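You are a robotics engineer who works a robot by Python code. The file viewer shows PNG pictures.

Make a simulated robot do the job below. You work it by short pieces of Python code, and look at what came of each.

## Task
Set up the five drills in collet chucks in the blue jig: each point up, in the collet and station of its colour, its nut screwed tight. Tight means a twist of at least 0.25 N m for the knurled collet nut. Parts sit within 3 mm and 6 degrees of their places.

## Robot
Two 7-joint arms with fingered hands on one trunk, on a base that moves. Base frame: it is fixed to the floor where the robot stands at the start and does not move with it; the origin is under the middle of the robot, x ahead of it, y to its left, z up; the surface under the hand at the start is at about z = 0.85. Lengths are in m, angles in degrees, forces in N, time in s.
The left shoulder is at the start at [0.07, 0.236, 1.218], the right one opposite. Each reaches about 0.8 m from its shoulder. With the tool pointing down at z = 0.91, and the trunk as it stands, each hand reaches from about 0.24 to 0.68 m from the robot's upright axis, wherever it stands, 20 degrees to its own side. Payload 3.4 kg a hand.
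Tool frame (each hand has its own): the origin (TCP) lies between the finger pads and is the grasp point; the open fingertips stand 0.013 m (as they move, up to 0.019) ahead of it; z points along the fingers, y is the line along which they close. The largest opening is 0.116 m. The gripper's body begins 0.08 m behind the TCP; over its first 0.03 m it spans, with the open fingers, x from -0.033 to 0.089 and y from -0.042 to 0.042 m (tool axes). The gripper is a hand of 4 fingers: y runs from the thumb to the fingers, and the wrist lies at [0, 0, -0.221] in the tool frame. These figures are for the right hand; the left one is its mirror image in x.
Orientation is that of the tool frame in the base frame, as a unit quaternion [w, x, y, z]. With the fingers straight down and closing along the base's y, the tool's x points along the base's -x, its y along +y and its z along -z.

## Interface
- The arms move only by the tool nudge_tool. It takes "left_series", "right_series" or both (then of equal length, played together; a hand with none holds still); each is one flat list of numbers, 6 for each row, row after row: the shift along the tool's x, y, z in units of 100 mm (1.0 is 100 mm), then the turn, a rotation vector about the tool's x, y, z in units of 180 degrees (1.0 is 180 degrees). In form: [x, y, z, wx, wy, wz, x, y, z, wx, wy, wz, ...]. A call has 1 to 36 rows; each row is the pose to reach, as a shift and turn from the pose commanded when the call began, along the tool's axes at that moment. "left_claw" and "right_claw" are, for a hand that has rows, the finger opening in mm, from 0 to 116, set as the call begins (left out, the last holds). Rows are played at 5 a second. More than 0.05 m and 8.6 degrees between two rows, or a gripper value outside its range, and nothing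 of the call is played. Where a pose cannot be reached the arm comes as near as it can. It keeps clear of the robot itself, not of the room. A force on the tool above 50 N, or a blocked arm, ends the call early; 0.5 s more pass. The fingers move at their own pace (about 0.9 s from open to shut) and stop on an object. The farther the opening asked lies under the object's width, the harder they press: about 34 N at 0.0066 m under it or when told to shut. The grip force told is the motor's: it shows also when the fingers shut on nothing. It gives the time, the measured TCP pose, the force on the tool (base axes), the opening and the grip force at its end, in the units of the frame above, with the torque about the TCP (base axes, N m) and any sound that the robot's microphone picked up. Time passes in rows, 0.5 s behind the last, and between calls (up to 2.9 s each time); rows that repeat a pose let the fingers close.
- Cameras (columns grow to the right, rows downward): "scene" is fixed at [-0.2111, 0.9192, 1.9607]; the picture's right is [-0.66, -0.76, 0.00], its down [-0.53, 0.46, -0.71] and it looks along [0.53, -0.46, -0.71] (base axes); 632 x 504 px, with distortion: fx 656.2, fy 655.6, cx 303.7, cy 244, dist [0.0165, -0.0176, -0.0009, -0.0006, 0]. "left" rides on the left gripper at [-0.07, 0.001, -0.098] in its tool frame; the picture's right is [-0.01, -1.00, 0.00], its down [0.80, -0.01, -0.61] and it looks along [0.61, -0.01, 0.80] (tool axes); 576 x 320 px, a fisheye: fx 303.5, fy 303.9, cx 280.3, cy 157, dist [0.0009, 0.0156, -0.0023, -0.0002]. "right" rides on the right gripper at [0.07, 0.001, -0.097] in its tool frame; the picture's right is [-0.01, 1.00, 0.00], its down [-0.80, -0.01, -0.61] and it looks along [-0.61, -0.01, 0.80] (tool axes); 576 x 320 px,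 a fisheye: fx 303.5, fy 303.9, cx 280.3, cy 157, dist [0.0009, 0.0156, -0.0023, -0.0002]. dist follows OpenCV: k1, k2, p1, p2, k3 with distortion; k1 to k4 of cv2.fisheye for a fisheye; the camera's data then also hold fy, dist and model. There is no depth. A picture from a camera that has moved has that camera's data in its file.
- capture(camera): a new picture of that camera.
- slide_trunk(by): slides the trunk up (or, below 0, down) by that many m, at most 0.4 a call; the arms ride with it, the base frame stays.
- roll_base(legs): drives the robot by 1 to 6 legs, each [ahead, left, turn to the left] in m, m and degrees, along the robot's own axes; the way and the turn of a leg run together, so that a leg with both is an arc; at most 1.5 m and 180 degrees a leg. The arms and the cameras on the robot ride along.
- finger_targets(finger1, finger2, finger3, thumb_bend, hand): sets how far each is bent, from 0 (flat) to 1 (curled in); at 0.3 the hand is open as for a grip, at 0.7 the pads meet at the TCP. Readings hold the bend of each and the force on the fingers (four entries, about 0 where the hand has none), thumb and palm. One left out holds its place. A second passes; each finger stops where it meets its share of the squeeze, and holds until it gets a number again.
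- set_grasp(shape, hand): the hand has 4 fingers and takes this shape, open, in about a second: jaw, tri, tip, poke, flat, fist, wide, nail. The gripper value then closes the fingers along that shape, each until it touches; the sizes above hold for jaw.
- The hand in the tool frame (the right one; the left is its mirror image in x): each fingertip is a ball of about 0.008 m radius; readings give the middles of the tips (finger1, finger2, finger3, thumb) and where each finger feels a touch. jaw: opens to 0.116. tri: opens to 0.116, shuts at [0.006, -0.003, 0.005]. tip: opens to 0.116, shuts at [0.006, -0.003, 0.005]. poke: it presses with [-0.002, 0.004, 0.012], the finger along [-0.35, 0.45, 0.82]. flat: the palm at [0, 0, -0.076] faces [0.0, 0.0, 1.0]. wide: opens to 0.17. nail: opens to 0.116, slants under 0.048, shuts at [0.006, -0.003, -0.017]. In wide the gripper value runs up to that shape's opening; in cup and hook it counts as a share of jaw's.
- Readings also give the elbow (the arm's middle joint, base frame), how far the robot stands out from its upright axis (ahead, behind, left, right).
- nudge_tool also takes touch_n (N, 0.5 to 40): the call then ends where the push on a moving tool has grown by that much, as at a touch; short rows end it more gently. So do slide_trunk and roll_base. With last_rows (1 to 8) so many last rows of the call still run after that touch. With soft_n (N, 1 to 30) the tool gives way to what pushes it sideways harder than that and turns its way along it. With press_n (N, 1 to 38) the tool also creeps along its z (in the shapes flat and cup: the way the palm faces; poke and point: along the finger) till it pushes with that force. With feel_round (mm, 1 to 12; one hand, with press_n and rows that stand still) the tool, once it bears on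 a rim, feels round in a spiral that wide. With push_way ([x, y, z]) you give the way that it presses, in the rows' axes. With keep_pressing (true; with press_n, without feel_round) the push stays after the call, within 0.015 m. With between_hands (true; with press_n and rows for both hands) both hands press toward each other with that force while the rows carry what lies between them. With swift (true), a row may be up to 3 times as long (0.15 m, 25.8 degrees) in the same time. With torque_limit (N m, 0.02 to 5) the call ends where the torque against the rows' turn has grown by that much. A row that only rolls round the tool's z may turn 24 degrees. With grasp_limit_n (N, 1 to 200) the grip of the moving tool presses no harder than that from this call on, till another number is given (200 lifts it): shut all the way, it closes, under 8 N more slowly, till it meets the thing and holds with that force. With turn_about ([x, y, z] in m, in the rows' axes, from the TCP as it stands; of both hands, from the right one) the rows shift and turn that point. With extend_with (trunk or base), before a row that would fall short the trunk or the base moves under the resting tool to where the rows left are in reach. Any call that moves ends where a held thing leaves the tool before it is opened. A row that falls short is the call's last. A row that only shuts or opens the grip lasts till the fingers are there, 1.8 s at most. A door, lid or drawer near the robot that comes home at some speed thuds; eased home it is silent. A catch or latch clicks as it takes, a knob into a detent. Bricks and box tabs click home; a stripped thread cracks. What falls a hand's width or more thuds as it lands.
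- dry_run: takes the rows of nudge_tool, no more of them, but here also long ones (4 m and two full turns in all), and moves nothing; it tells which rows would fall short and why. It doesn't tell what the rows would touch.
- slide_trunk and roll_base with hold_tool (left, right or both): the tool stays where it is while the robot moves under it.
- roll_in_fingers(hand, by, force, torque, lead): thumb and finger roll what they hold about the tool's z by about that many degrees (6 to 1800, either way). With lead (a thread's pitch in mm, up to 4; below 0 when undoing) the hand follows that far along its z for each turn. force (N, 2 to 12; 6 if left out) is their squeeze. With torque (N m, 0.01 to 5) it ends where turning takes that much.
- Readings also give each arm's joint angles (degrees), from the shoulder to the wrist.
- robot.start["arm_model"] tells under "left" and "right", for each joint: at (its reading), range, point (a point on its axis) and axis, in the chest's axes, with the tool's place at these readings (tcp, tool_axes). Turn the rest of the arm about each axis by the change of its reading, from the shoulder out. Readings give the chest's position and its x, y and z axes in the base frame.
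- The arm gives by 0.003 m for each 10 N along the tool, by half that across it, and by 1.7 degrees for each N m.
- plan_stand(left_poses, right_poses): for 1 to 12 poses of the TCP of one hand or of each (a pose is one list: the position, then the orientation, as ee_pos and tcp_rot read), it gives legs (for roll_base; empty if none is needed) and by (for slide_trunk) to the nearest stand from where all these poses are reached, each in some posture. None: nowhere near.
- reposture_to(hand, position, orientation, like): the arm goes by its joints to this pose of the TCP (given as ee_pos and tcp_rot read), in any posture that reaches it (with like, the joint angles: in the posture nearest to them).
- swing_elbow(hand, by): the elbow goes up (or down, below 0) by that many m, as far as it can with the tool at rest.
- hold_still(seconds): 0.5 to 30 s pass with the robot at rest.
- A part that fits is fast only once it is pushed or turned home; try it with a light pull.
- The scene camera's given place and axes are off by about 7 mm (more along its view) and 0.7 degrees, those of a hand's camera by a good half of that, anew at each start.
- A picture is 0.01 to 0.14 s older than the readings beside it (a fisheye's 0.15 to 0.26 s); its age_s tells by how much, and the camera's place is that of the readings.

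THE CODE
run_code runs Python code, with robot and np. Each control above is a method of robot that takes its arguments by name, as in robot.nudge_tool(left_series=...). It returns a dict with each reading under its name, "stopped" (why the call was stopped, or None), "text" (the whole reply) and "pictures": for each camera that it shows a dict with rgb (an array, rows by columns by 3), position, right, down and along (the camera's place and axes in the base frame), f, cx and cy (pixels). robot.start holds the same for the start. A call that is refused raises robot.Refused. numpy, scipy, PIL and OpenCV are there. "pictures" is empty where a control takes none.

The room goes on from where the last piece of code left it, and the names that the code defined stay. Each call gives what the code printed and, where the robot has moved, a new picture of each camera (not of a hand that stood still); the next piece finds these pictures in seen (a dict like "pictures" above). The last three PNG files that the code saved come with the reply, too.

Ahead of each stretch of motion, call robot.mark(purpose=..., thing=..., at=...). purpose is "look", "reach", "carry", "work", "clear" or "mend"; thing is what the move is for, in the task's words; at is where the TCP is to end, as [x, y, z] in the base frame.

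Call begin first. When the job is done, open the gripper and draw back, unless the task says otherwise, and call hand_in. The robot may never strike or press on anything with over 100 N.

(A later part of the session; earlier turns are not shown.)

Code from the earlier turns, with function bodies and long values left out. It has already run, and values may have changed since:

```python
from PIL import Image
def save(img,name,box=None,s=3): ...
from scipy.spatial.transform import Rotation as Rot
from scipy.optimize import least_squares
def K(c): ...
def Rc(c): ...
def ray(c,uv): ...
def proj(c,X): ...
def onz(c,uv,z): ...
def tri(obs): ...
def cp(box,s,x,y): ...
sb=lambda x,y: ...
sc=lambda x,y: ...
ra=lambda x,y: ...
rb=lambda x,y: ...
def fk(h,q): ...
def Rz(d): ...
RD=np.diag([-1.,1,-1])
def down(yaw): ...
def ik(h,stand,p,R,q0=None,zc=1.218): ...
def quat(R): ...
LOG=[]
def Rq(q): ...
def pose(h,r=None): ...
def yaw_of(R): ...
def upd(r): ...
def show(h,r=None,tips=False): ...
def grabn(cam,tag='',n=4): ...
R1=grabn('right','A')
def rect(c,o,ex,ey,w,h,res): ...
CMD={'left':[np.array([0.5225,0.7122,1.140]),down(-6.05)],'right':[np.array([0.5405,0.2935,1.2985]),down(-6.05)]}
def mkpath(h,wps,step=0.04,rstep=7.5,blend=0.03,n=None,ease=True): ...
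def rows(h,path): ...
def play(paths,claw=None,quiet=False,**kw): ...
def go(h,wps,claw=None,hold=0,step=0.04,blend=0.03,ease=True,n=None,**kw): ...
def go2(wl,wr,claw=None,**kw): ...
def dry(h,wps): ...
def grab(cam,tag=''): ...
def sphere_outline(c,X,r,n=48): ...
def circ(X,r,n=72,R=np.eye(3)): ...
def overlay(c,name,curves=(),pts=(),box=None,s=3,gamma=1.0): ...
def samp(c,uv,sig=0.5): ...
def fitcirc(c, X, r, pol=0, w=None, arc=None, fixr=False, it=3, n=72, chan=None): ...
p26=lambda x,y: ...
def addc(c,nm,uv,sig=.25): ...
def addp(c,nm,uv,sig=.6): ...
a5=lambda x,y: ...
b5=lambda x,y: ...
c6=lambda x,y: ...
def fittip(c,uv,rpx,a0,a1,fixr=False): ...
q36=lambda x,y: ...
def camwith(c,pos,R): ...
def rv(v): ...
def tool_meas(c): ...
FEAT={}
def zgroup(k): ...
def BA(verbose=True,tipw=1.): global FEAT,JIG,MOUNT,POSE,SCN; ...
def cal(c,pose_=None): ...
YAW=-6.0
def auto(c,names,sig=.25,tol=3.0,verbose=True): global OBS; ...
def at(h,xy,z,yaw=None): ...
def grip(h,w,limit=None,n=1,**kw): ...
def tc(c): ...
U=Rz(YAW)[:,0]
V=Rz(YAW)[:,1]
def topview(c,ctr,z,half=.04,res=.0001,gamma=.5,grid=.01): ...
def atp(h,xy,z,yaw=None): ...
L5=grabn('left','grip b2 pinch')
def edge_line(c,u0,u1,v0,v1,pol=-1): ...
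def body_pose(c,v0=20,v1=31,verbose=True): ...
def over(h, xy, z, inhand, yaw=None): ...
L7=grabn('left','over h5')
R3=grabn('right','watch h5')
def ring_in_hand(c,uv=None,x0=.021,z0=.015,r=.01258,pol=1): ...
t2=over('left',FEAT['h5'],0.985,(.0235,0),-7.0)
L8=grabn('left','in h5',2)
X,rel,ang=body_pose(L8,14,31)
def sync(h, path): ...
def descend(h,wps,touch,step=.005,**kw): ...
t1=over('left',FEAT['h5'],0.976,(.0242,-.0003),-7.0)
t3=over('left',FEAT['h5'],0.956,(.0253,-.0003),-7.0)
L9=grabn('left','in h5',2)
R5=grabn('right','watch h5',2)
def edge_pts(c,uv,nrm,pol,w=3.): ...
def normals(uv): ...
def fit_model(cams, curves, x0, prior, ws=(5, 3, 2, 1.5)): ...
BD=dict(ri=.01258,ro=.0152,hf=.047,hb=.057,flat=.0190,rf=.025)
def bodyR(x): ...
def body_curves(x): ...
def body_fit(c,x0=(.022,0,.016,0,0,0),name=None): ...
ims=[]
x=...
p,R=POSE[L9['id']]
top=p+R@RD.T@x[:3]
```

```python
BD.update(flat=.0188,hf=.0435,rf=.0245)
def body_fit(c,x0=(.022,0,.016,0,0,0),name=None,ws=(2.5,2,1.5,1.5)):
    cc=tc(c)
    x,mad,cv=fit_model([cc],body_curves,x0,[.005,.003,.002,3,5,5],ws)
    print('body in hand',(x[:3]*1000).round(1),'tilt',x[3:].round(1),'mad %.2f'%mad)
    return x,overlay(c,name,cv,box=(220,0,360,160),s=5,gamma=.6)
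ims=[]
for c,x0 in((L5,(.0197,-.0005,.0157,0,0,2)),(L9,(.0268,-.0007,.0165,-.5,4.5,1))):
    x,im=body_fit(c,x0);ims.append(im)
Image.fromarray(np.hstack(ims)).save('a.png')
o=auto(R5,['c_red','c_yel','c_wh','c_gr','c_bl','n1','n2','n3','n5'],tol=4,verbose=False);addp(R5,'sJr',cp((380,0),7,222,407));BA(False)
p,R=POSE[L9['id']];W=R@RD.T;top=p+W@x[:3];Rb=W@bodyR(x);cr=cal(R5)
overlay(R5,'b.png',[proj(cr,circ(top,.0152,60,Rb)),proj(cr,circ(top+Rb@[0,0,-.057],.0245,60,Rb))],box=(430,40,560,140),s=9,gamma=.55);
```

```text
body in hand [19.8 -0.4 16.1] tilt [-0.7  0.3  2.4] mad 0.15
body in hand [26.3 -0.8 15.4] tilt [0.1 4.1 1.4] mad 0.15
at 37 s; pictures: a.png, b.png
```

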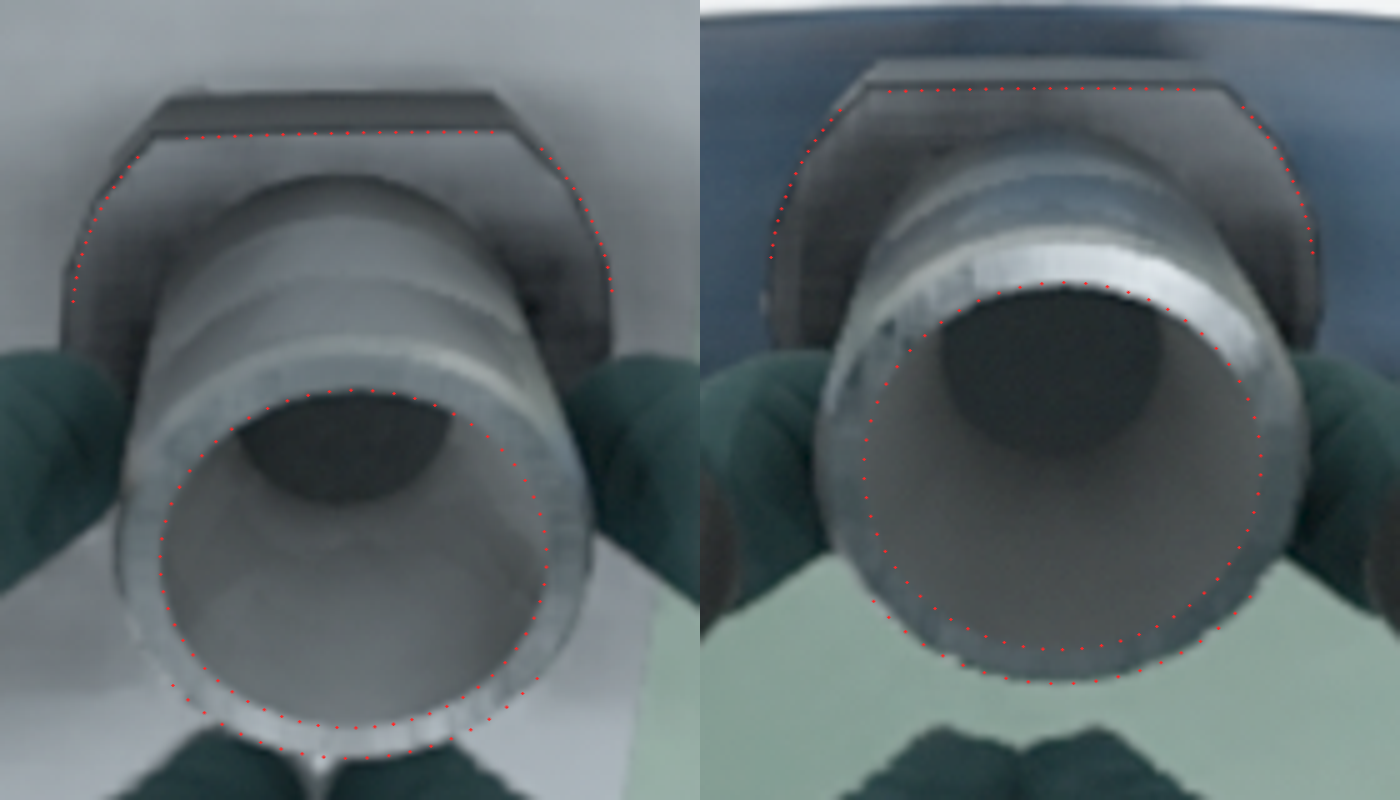

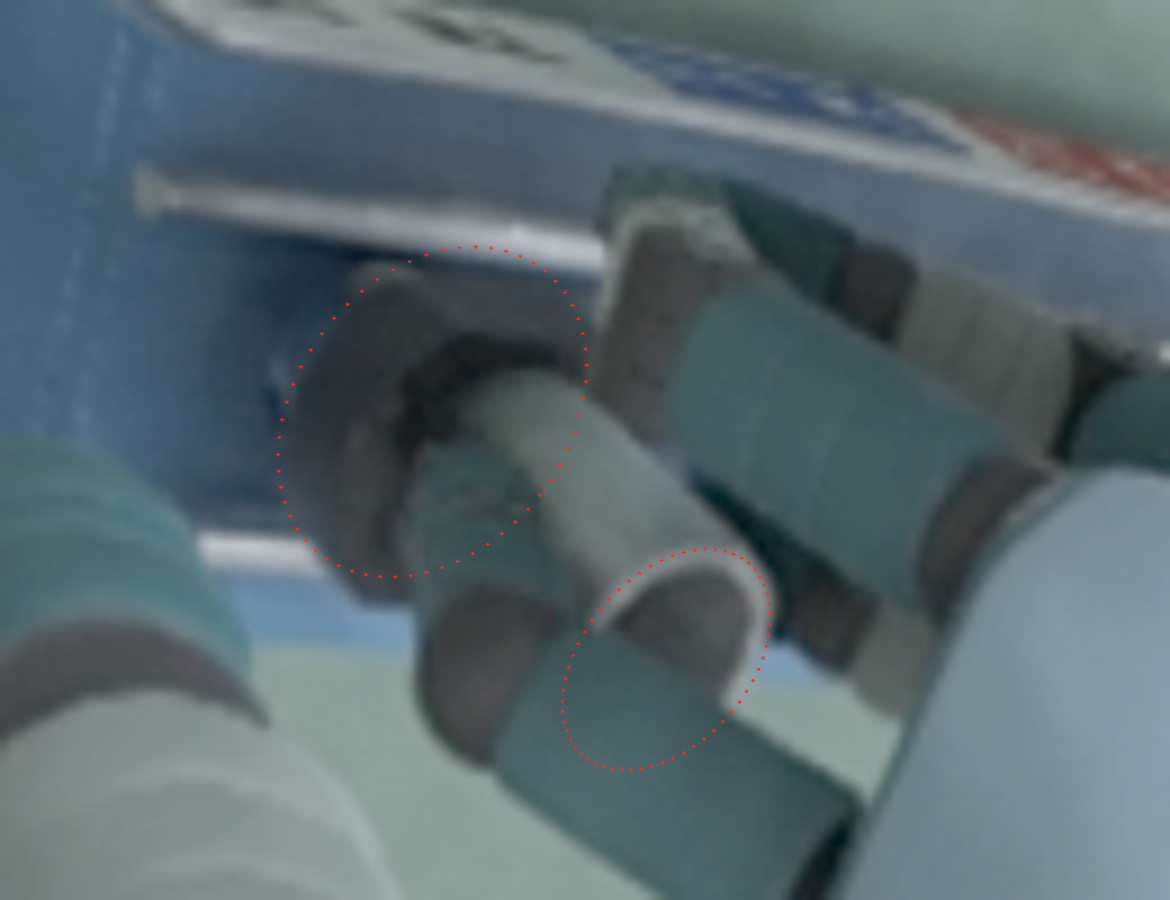

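```python
def tool_for(x,pos,yaw=None,Rin=None):
    Rin=bodyR(x) if Rin is None else Rin
    W=Rz(YAW if yaw is None else yaw)@Rin.T
    return (np.array(pos)-W@x[:3],W@RD)
x=np.array([.0264,-.0008,.0157,0,3.7,1.2])
CMD['left'][0]=POSE[L9['id']][0].copy()
hx=FEAT['h5'][:2]+[0,-.0004]
ta=tool_for(x,[*hx,0.997]);tb=tool_for(x,[*hx,0.9735])
print(CMD['left'][0],ta[0],tb[0])
robot.mark(purpose='carry',thing='chuck body into station T5',at=list(tb[0]))
r=go('left',[ta],n=2,ease=False)
r=descend('left',[tb],11,step=.004);show('left',tips=True)
L10=grabn('left','in h5',2);R6=grabn('right','watch h5',2)
save(L10['rgb'],'a.png',(140,0,440,180),5);save(R6['rgb'],'b.png',(380,0,576,140),7)
```

```text
[0.5016 0.1832 0.9797] [0.5006 0.1829 0.9796] [0.5006 0.1829 0.9561]
left t 38.6 pos [0.5013 0.1844 0.9796] yaw -7.2 z [ 0.062 -0.004 -0.998] F [0.1, 0.0, -5.9] T [0.03, 0.14, 0.06] w 0.0165 g 20.2 q [93.8, 7.5, -95.6, 99.5, -90.8, 84.5, 0.9] stop None
   meas-cmd mm [ 0.7  1.5 -0. ] rot [ 0.16  0.14 -0.02]
left t 39.9 pos [0.502  0.1831 0.9773] yaw -7.1 z [ 0.064 -0.006 -0.998] F [0.2, 0.3, -2.7] T [0.03, 0.06, 0.01] w 0.0166 g 19.8 q [93.6, 7.4, -95.8, 99.4, -91.2, 84.3, 1.0] stop stopped in row 4 (left hand): the force on the tool changed by as much as was asked; the commanded pose now lies on the row's line, as far along as the tool got
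   meas-cmd mm [ 1.4  0.2 21.2] rot [0.04 0.03 0.09]
left t 39.9 pos [0.502  0.1831 0.9773] yaw -7.1 z [ 0.064 -0.006 -0.998] F [0.2, 0.3, -2.7] T [0.03, 0.06, 0.01] w 0.0166 g 19.8 q [93.6, 7.4, -95.8, 99.4, -91.2, 84.3, 1.0] stop stopped in row 4 (left hand): the force on the tool changed by as much as was asked; the commanded pose now lies on the row's line, as far along as the tool got
   tips [[-0.0194, 0.0182, 0.0029], [0.0193, 0.0055, 0.0054], [0.0194, -0.0036, 0.0047], [-0.019, -0.0197, 0.0036]] ff [17.5, 0.0, 0.0, 0.1, 17.5, 0.0] bend [0.63, 0.71, 0.72, 0.6]
at 40 s; pictures: scene, left, a.png, b.png
```

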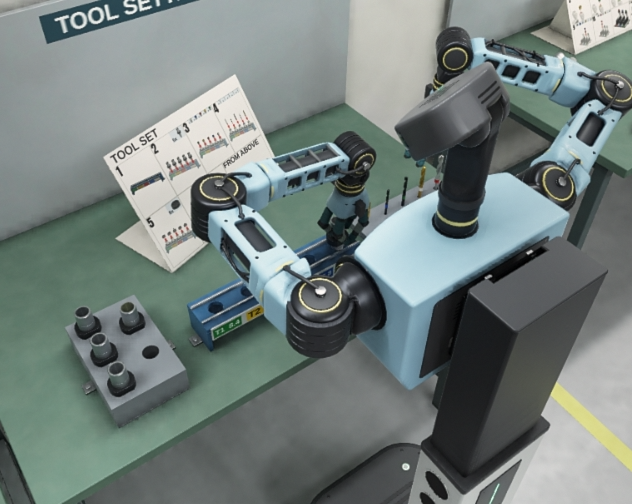

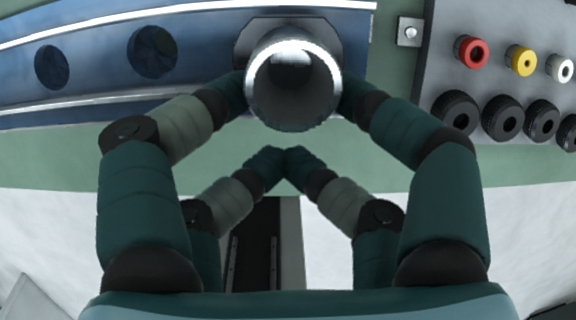

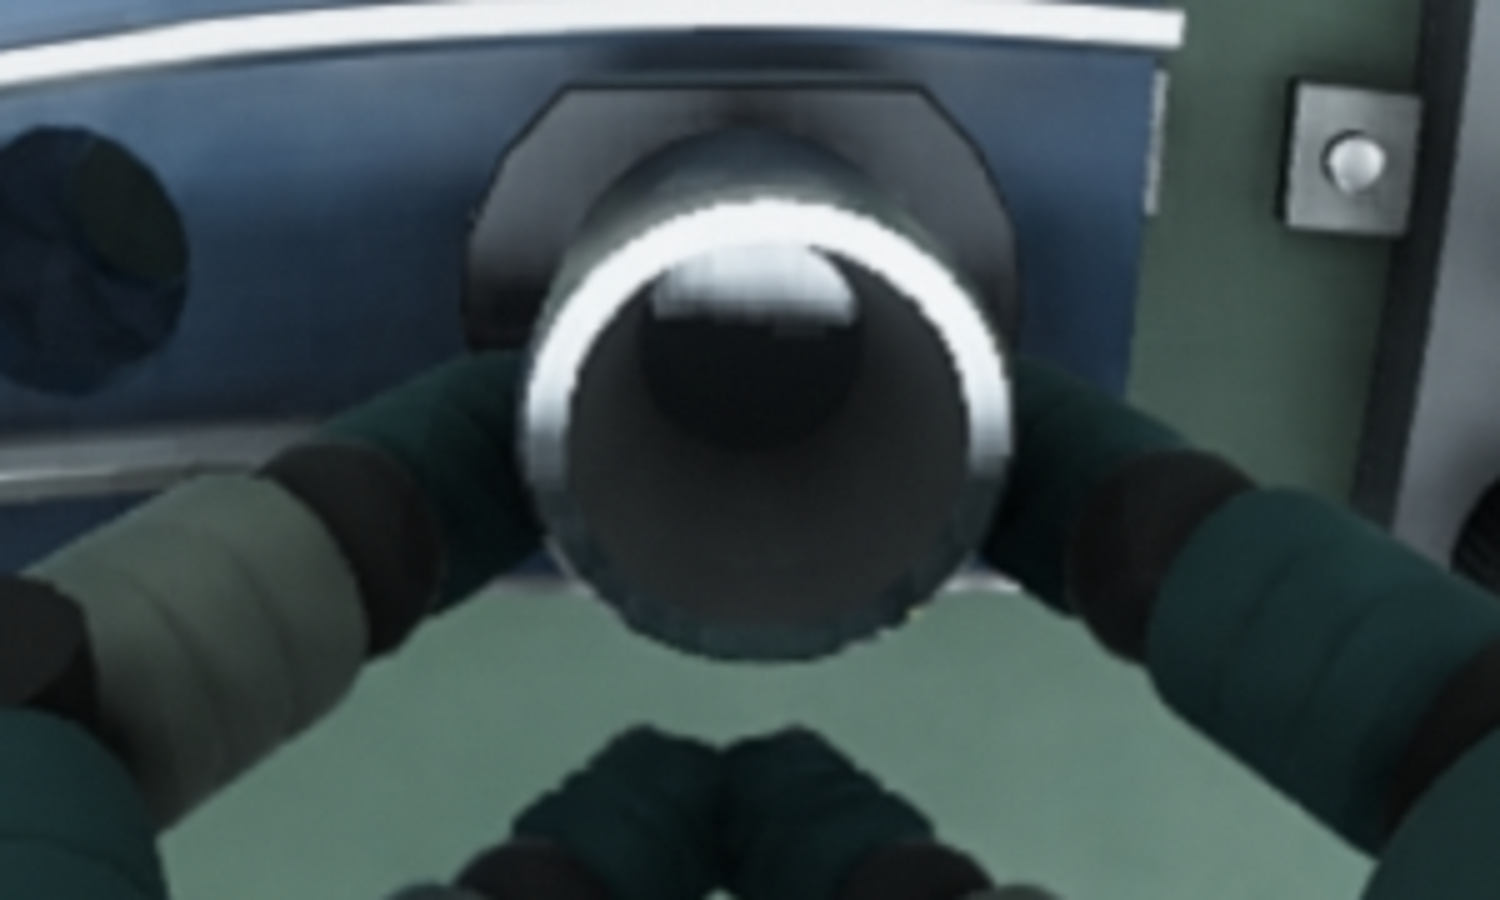

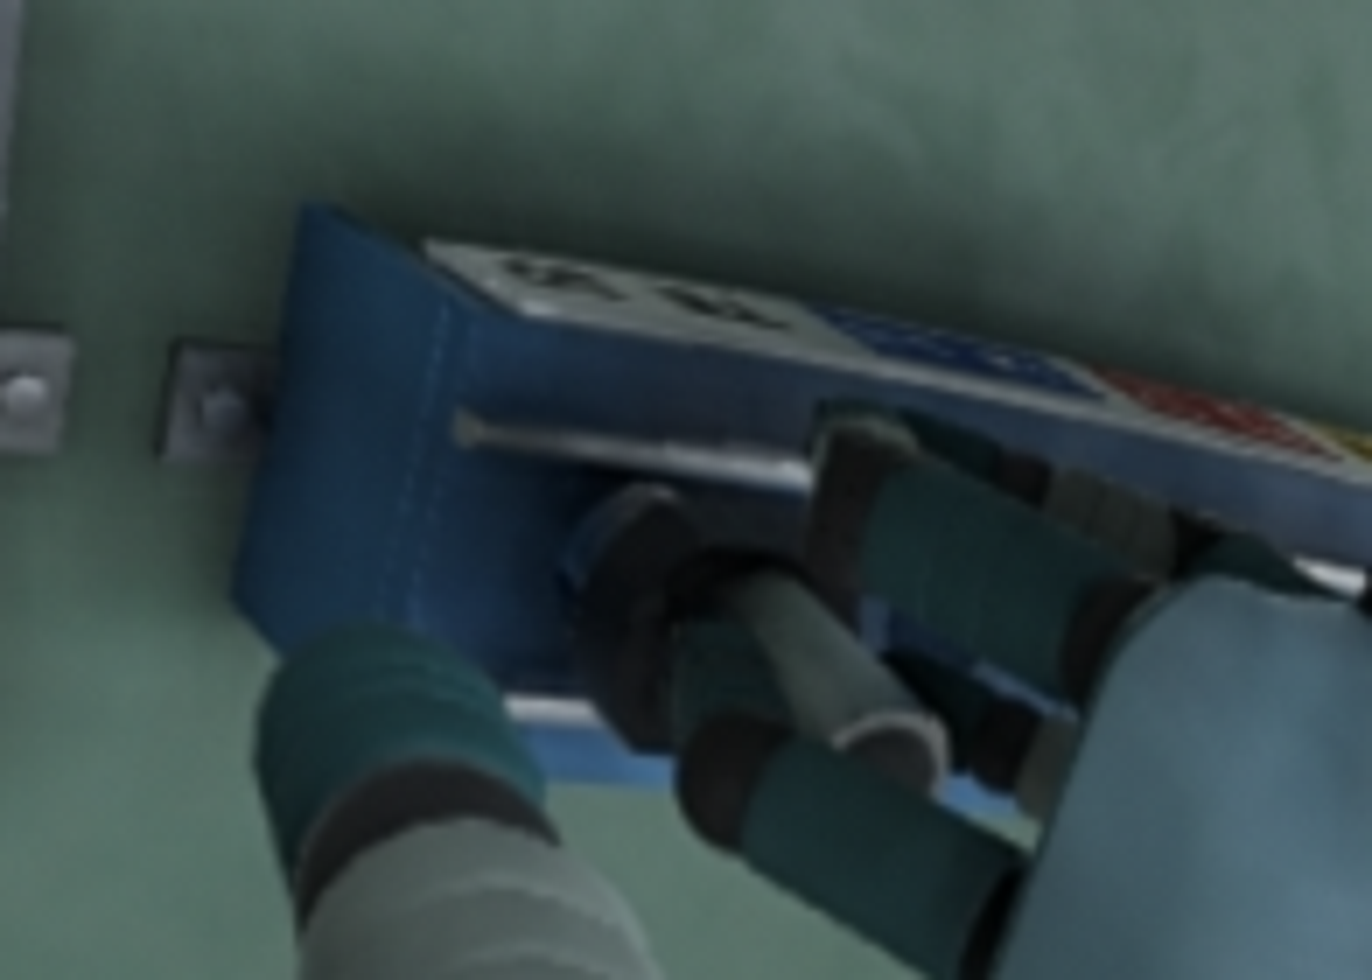

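```python
def loc(c,names,pts=(),tol=4):
    o=auto(c,names,tol=tol,verbose=False)
    for k,uv in pts: addp(c,k,uv)
    BA(False);p,R=POSE[c['id']]
    print('loc',list(o),p,'vs cmd',((p-c['cp'])*1000).round(1),np.degrees(Rot.from_matrix(R@c['cR'].T).as_rotvec()).round(2));return p,R
p,R=loc(L10,['h3','h4','c_red','c_yel','c_wh','n1','n2','n3'],[('sTl',cp((140,0),5,1355,162))])
x,im=body_fit(L10,(.029,-.001,.0165,0,7.5,1),'a.png',ws=(3,2,1.5,1.5))
def report(p,R,x,hole):
    W=R@RD.T;top=p+W@x[:3];Rb=W@bodyR(x);M=np.c_[U,V,[0,0,1]]
    for d in(0,.057,.076,.105,.12): print('  depth',d,((top+Rb@[0,0,-d]-hole)@M*1000).round(1))
    return top,Rb
top,Rb=report(p,R,x,FEAT['h5'])
overlay(R6,'b.png',[proj(cr,circ(top,.0152,60,Rb)),proj(cr,circ(top+Rb@[0,0,-.057],.0245,60,Rb))],box=(430,40,560,140),s=9,gamma=.55);
x7,_=body_fit(L7,(.026,0,.016,0,4,1));p7,R7=POSE[L7['id']];t7,Rb7=report(p7,R7,x7,FEAT['h5'])
overlay(R3,'c.png',[proj(cr,circ(t7+Rb7@[0,0,-d],r_,30,Rb7)) for d,r_ in((.057,.0245),(.057,.0159),(.105,.009),(.12,.004))],box=(440,50,560,140),s=9,gamma=.55);
```

```text
loc ['h3', 'h4', 'c_red', 'c_yel', 'c_wh', 'n1', 'n2', 'n3'] [0.5012 0.1841 0.9773] vs cmd [ 0.6  1.1 -0. ] [0.09 0.   0.13]
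body in hand [28.9 -1.1 15.7] tilt [0.4 7.7 0.8] mad 0.18
  depth 0 [ 3.1  0.5 74.3]
  depth 0.057 [-0.9  1.  17.4]
  depth 0.076 [-2.2  1.1 -1.6]
  depth 0.105 [ -4.2   1.4 -30.5]
  depth 0.12 [ -5.2   1.5 -45.5]
body in hand [25.1 -0.1 13.7] tilt [0.2 4.6 0.9] mad 0.10
  depth 0 [  2.8  -1.8 135.2]
  depth 0.057 [-2.1 -1.4 78.4]
  depth 0.076 [-3.7 -1.2 59.5]
  depth 0.105 [-6.2 -1.  30.6]
  depth 0.12 [-7.4 -0.9 15.6]
at 40 s; pictures: a.png, b.png, c.png
```

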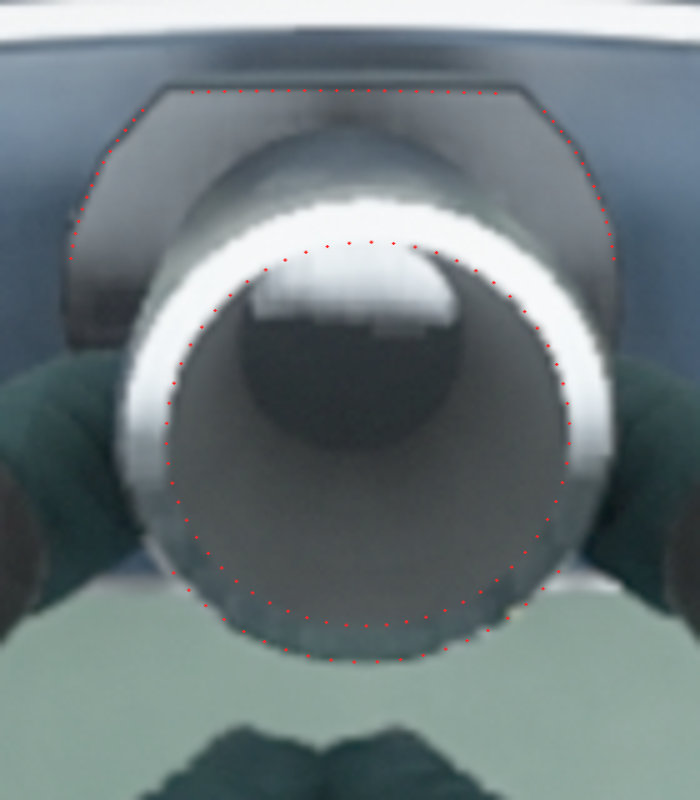

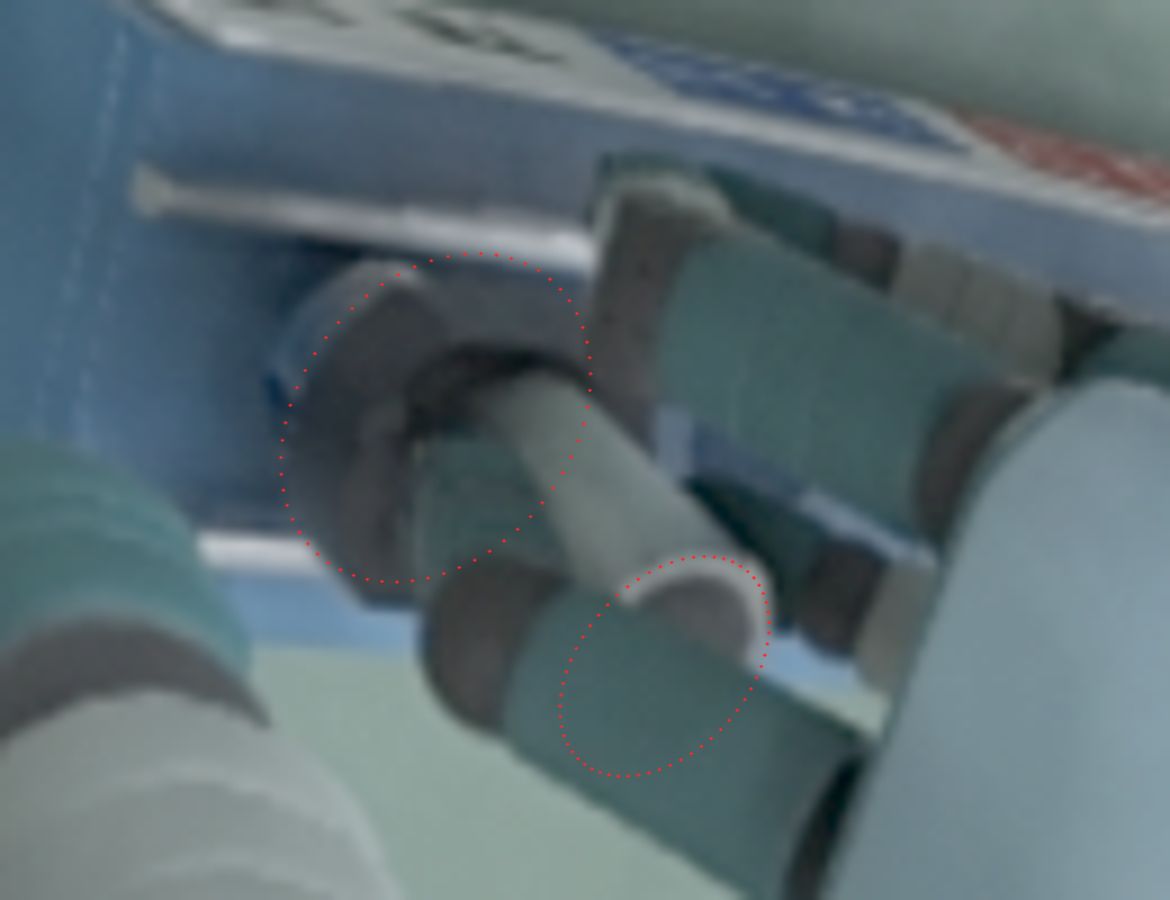

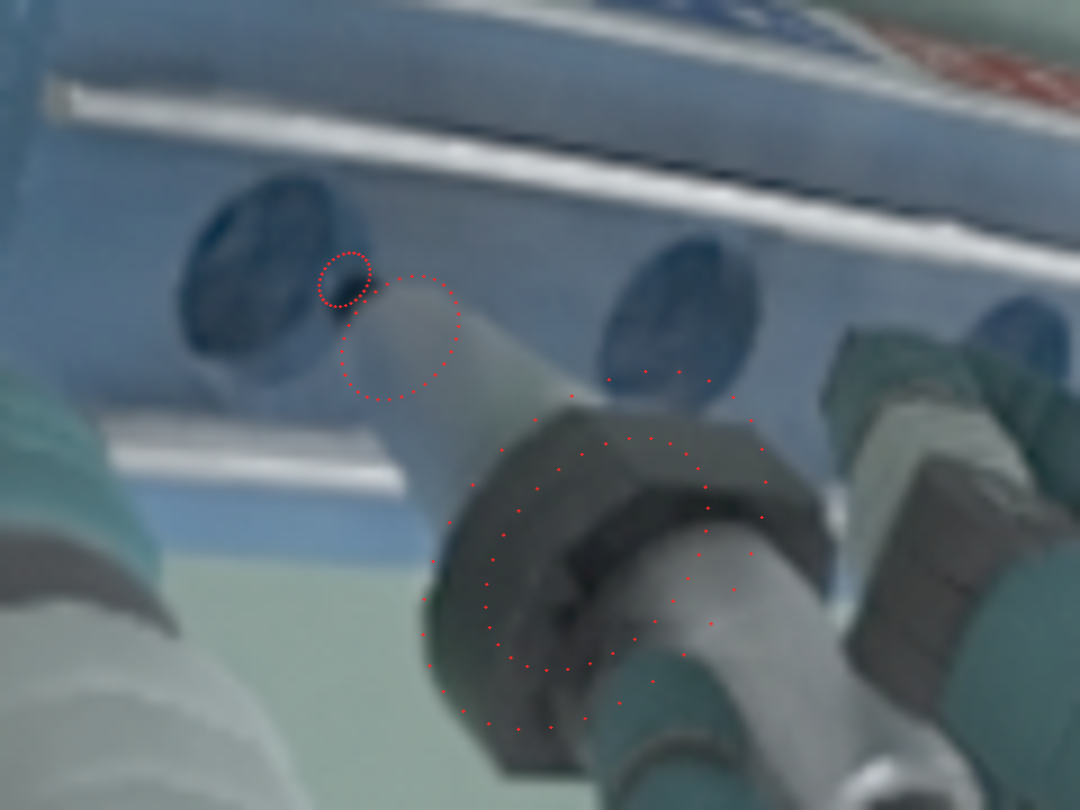

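```python
p=POSE[L10['id']][0].copy();CMD['left'][0]=p.copy();R=CMD['left'][1]
Z=np.array([0,0,1.])
r=go('left',[(p+.001*U+.002*Z,R),(p+.004*U-.0011*V+.002*Z,R)],n=2,ease=False)
r=descend('left',[(p+.0038*U-.0011*V-.007*Z,R),(p+.001*U-.0009*V-.014*Z,R),(p-.0015*U-.0008*V-.022*Z,R)],11,step=.004);show('left',tips=True)
L11=grabn('left','in h5',2);R7=grabn('right','watch h5',2)
save(L11['rgb'],'a.png',(140,0,440,180),5);save(R7['rgb'],'b.png',(380,0,576,140),7)
```

```text
left t 40.7 pos [0.5036 0.1833 0.9796] yaw -7.0 z [ 0.06  -0.006 -0.998] F [0.4, -0.4, -6.6] T [0.02, 0.12, -0.01] w 0.0163 g 19.9 q [93.7, 7.3, -95.6, 98.8, -90.8, 84.6, 0.4] stop None
   meas-cmd mm [-1.5  0.7  0.3] rot [0.05 0.26 0.21]
left t 42.0 pos [0.5048 0.1847 0.9768] yaw -7.1 z [ 0.066 -0.008 -0.998] F [0.8, -0.1, -1.4] T [0.01, 0.05, 0.02] w 0.0164 g 19.9 q [93.4, 7.5, -95.9, 98.9, -91.5, 84.1, 0.5] stop stopped in row 4 (left hand): the force on the tool changed by as much as was asked; the commanded pose now lies on the row's line, as far along as the tool got
   meas-cmd mm [ 5.2  1.3 21.5] rot [-0.08 -0.08  0.09]
left t 42.0 pos [0.5048 0.1847 0.9768] yaw -7.1 z [ 0.066 -0.008 -0.998] F [0.8, -0.1, -1.4] T [0.01, 0.05, 0.02] w 0.0164 g 19.9 q [93.4, 7.5, -95.9, 98.9, -91.5, 84.1, 0.5] stop stopped in row 4 (left hand): the force on the tool changed by as much as was asked; the commanded pose now lies on the row's line, as far along as the tool got
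   tips [[-0.0192, 0.0181, 0.004], [0.0193, 0.0055, 0.0054], [0.0194, -0.0036, 0.0047], [-0.019, -0.0197, 0.0036]] ff [17.0, 0.0, 0.0, 0.0, 17.0, 0.0] bend [0.63, 0.71, 0.72, 0.61]
at 42 s; pictures: scene, left, a.png, b.png
```

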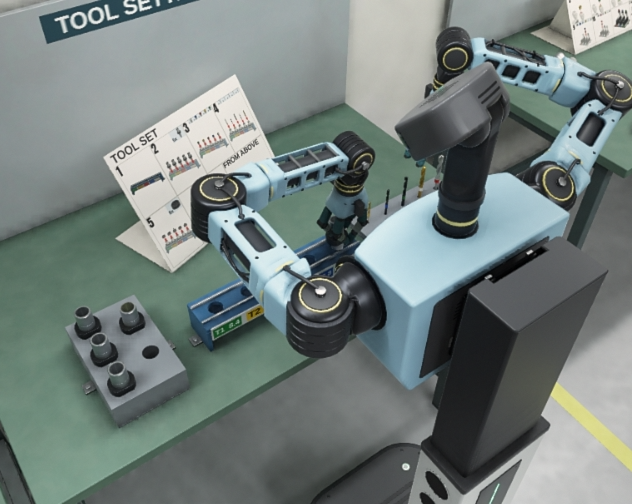

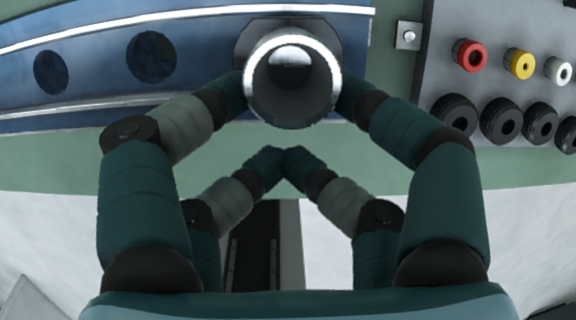

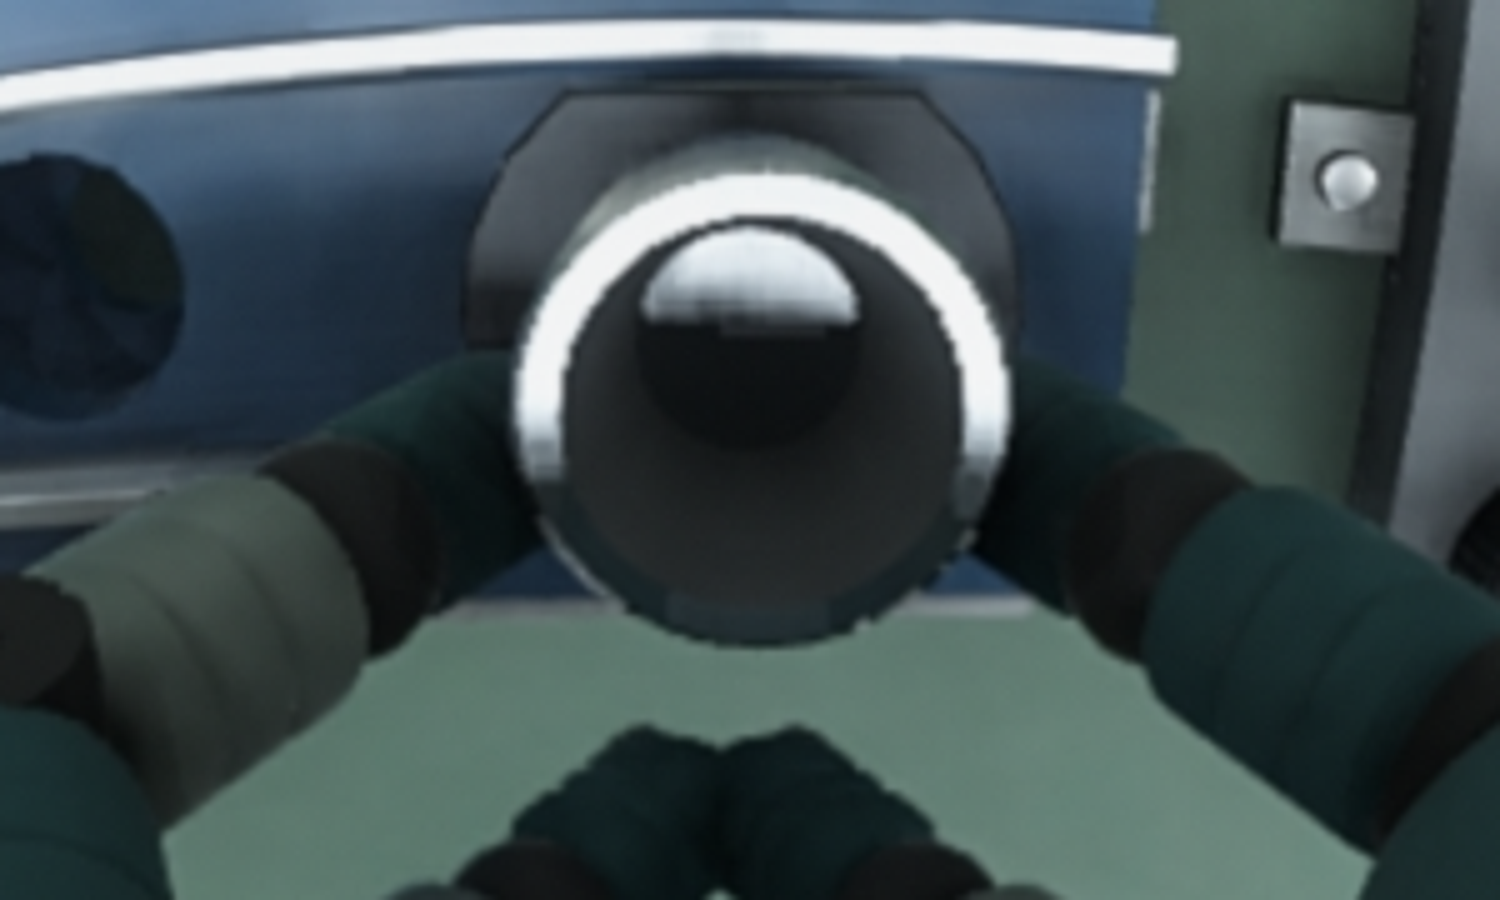

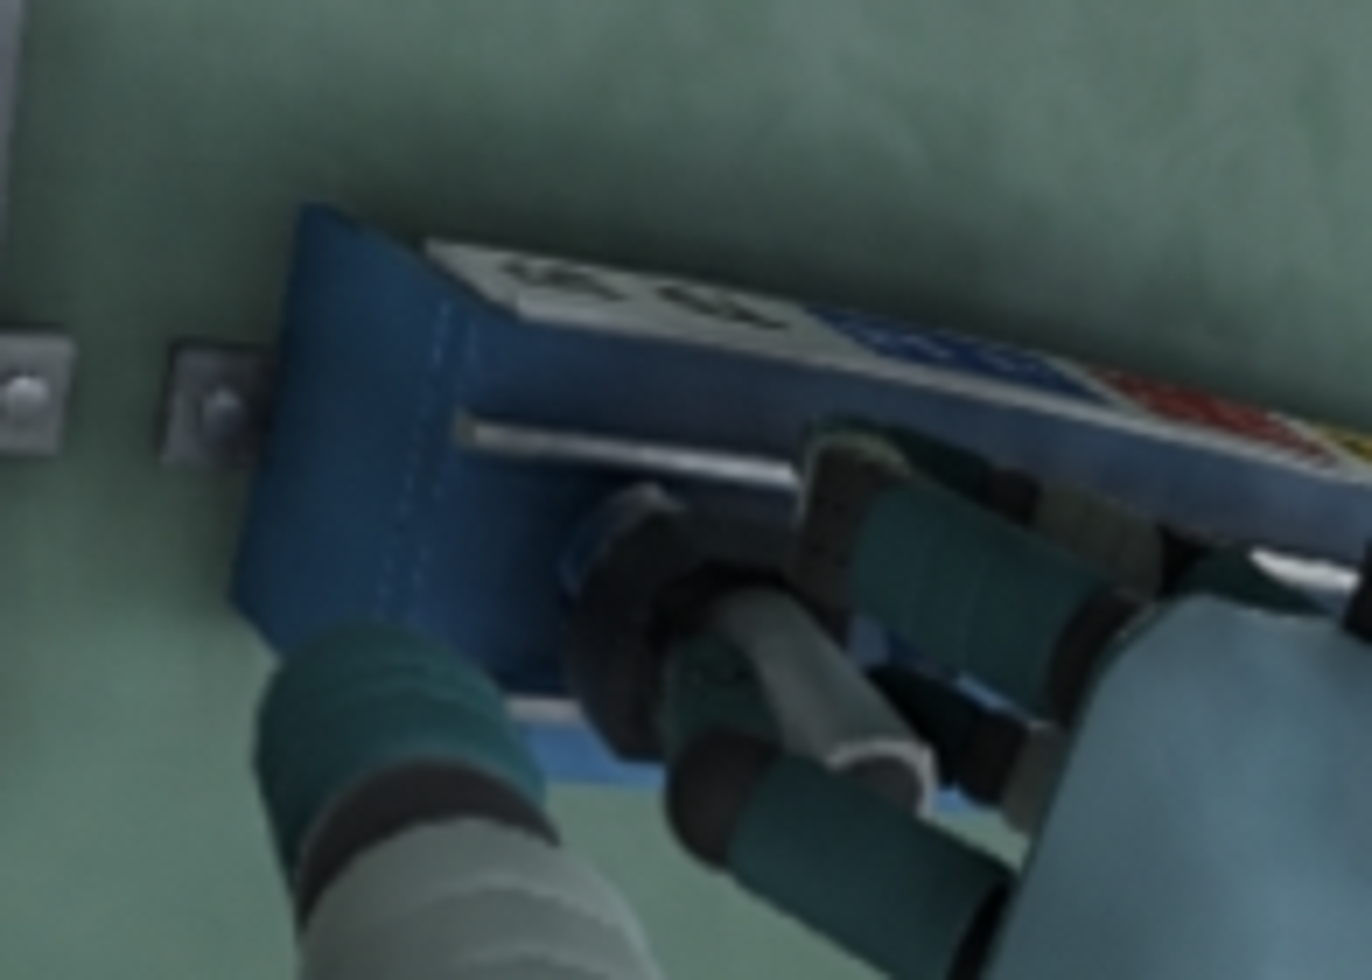

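```python
p,R=loc(L11,['h3','h4','c_red','c_yel','c_wh','n1','n2','n3'],[('sTl',cp((140,0),5,1347,181))])
x,im=body_fit(L11,(.031,-.001,.0165,0,10,1),'a.png',ws=(3,2,1.5,1.5))
top,Rb=report(p,R,x,FEAT['h5'])
print(LOG[-1].get('left_touch'))
Image.fromarray(np.hstack([topview(cal(c),FEAT[k],.9205,half=.022,res=.00009,gamma=.4,grid=.005) for c,k in((L7,'h4'),(L11,'h4'),(R1,'h2'))])).save('b.png')
```

```text
loc ['h3', 'h4', 'c_red', 'c_yel', 'c_wh', 'n1', 'n2', 'n3'] [0.504  0.1832 0.9766] vs cmd [-1.   0.7 -0.2] [-0.13 -0.13  0.1 ]
body in hand [30.4 -0.7 15.8] tilt [-0.2 10.3  0.6] mad 0.17
  depth 0 [ 7.3  0.4 73.9]
  depth 0.057 [ 0.9  0.2 17.3]
  depth 0.076 [-1.3  0.1 -1.6]
  depth 0.105 [ -4.5  -0.  -30.4]
  depth 0.12 [ -6.2  -0.1 -45.3]
[[-0.0196, 0.0143, 0.0042], None, None, [-0.0197, -0.0144, 0.0038]]
at 42 s; pictures: a.png, b.png
```

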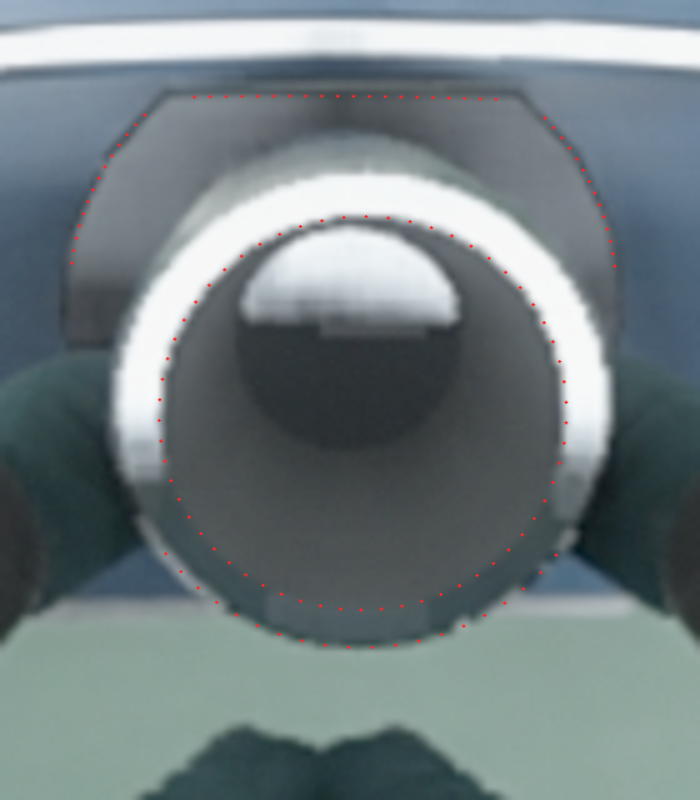

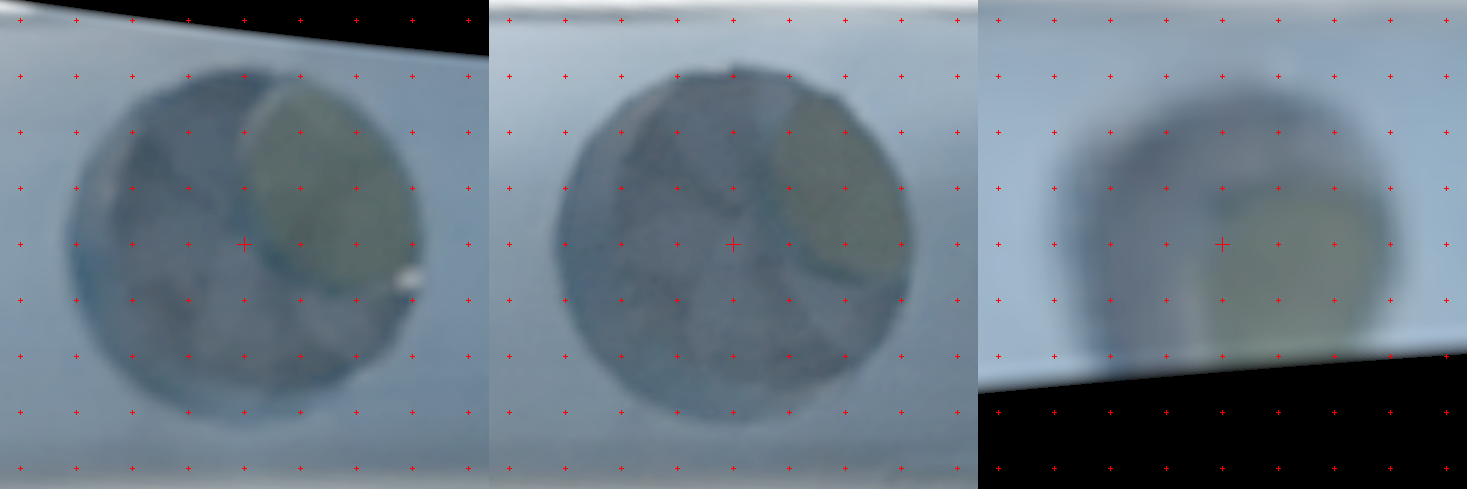

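```python
robot.mark(purpose='mend',thing='chuck body in station T5',at=[0.5,0.183,0.961])
CMD['left'][0]=POSE[L11['id']][0].copy()
gp=np.array([.0268,-.0007,-.004])   # body axis at the pinch height, tool-at-origin frame
def tg(u,v,z,yaw=-6.6):
    W=Rz(yaw);return (FEAT['h5']*[1,1,0]+u*U+v*V+z*Z-W@gp,W@RD)
zg=0.9205+.0739-.020
r=go('left',[tg(.003,0,zg+.002),tg(-.0045,0,zg+.002)],n=4,ease=False)
r=descend('left',[tg(-.004,0,zg-.006),tg(0,0,zg-.017),tg(0,0,zg-.022)],11,step=.004);show('left',tips=True)
L12=grabn('left','in h5',2);R8=grabn('right','watch h5',2)
save(L12['rgb'],'a.png',(140,0,440,180),5);save(R8['rgb'],'b.png',(380,0,576,140),7)
```

```text
left t 43.4 pos [0.4979 0.1824 0.9795] yaw -6.4 z [ 0.002 -0.    -1.   ] F [1.4, 0.9, -6.1] T [0.02, 0.06, 0.0] w 0.0159 g 20.2 q [92.7, 7.2, -94.6, 97.3, -88.1, 85.4, -0.4] stop None
   meas-cmd mm [ 3.3 -1.2 -0.9] rot [-0.01 -0.11  0.18]
left t 45.1 pos [0.4994 0.1829 0.9601] yaw -6.5 z [ 0.004 -0.    -1.   ] F [-1.8, 1.0, 3.6] T [0.02, -0.06, 0.03] w 0.0159 g 20.1 q [90.9, 6.9, -96.5, 96.1, -90.1, 83.4, -1.3] stop None
   meas-cmd mm [ 0.3 -0.2  3.7] rot [-0.01 -0.23  0.06]
left t 45.1 pos [0.4994 0.1829 0.9601] yaw -6.5 z [ 0.004 -0.    -1.   ] F [-1.8, 1.0, 3.6] T [0.02, -0.06, 0.03] w 0.0159 g 20.1 q [90.9, 6.9, -96.5, 96.1, -90.1, 83.4, -1.3] stop None
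   tips [[-0.0184, 0.0195, 0.0042], [0.0193, 0.0055, 0.0054], [0.0194, -0.0036, 0.0047], [-0.019, -0.0197, 0.0036]] ff [18.0, 0.0, 0.1, 0.1, 17.5, 0.0] bend [0.63, 0.71, 0.72, 0.61]
at 45 s; pictures: scene, left, a.png, b.png
```

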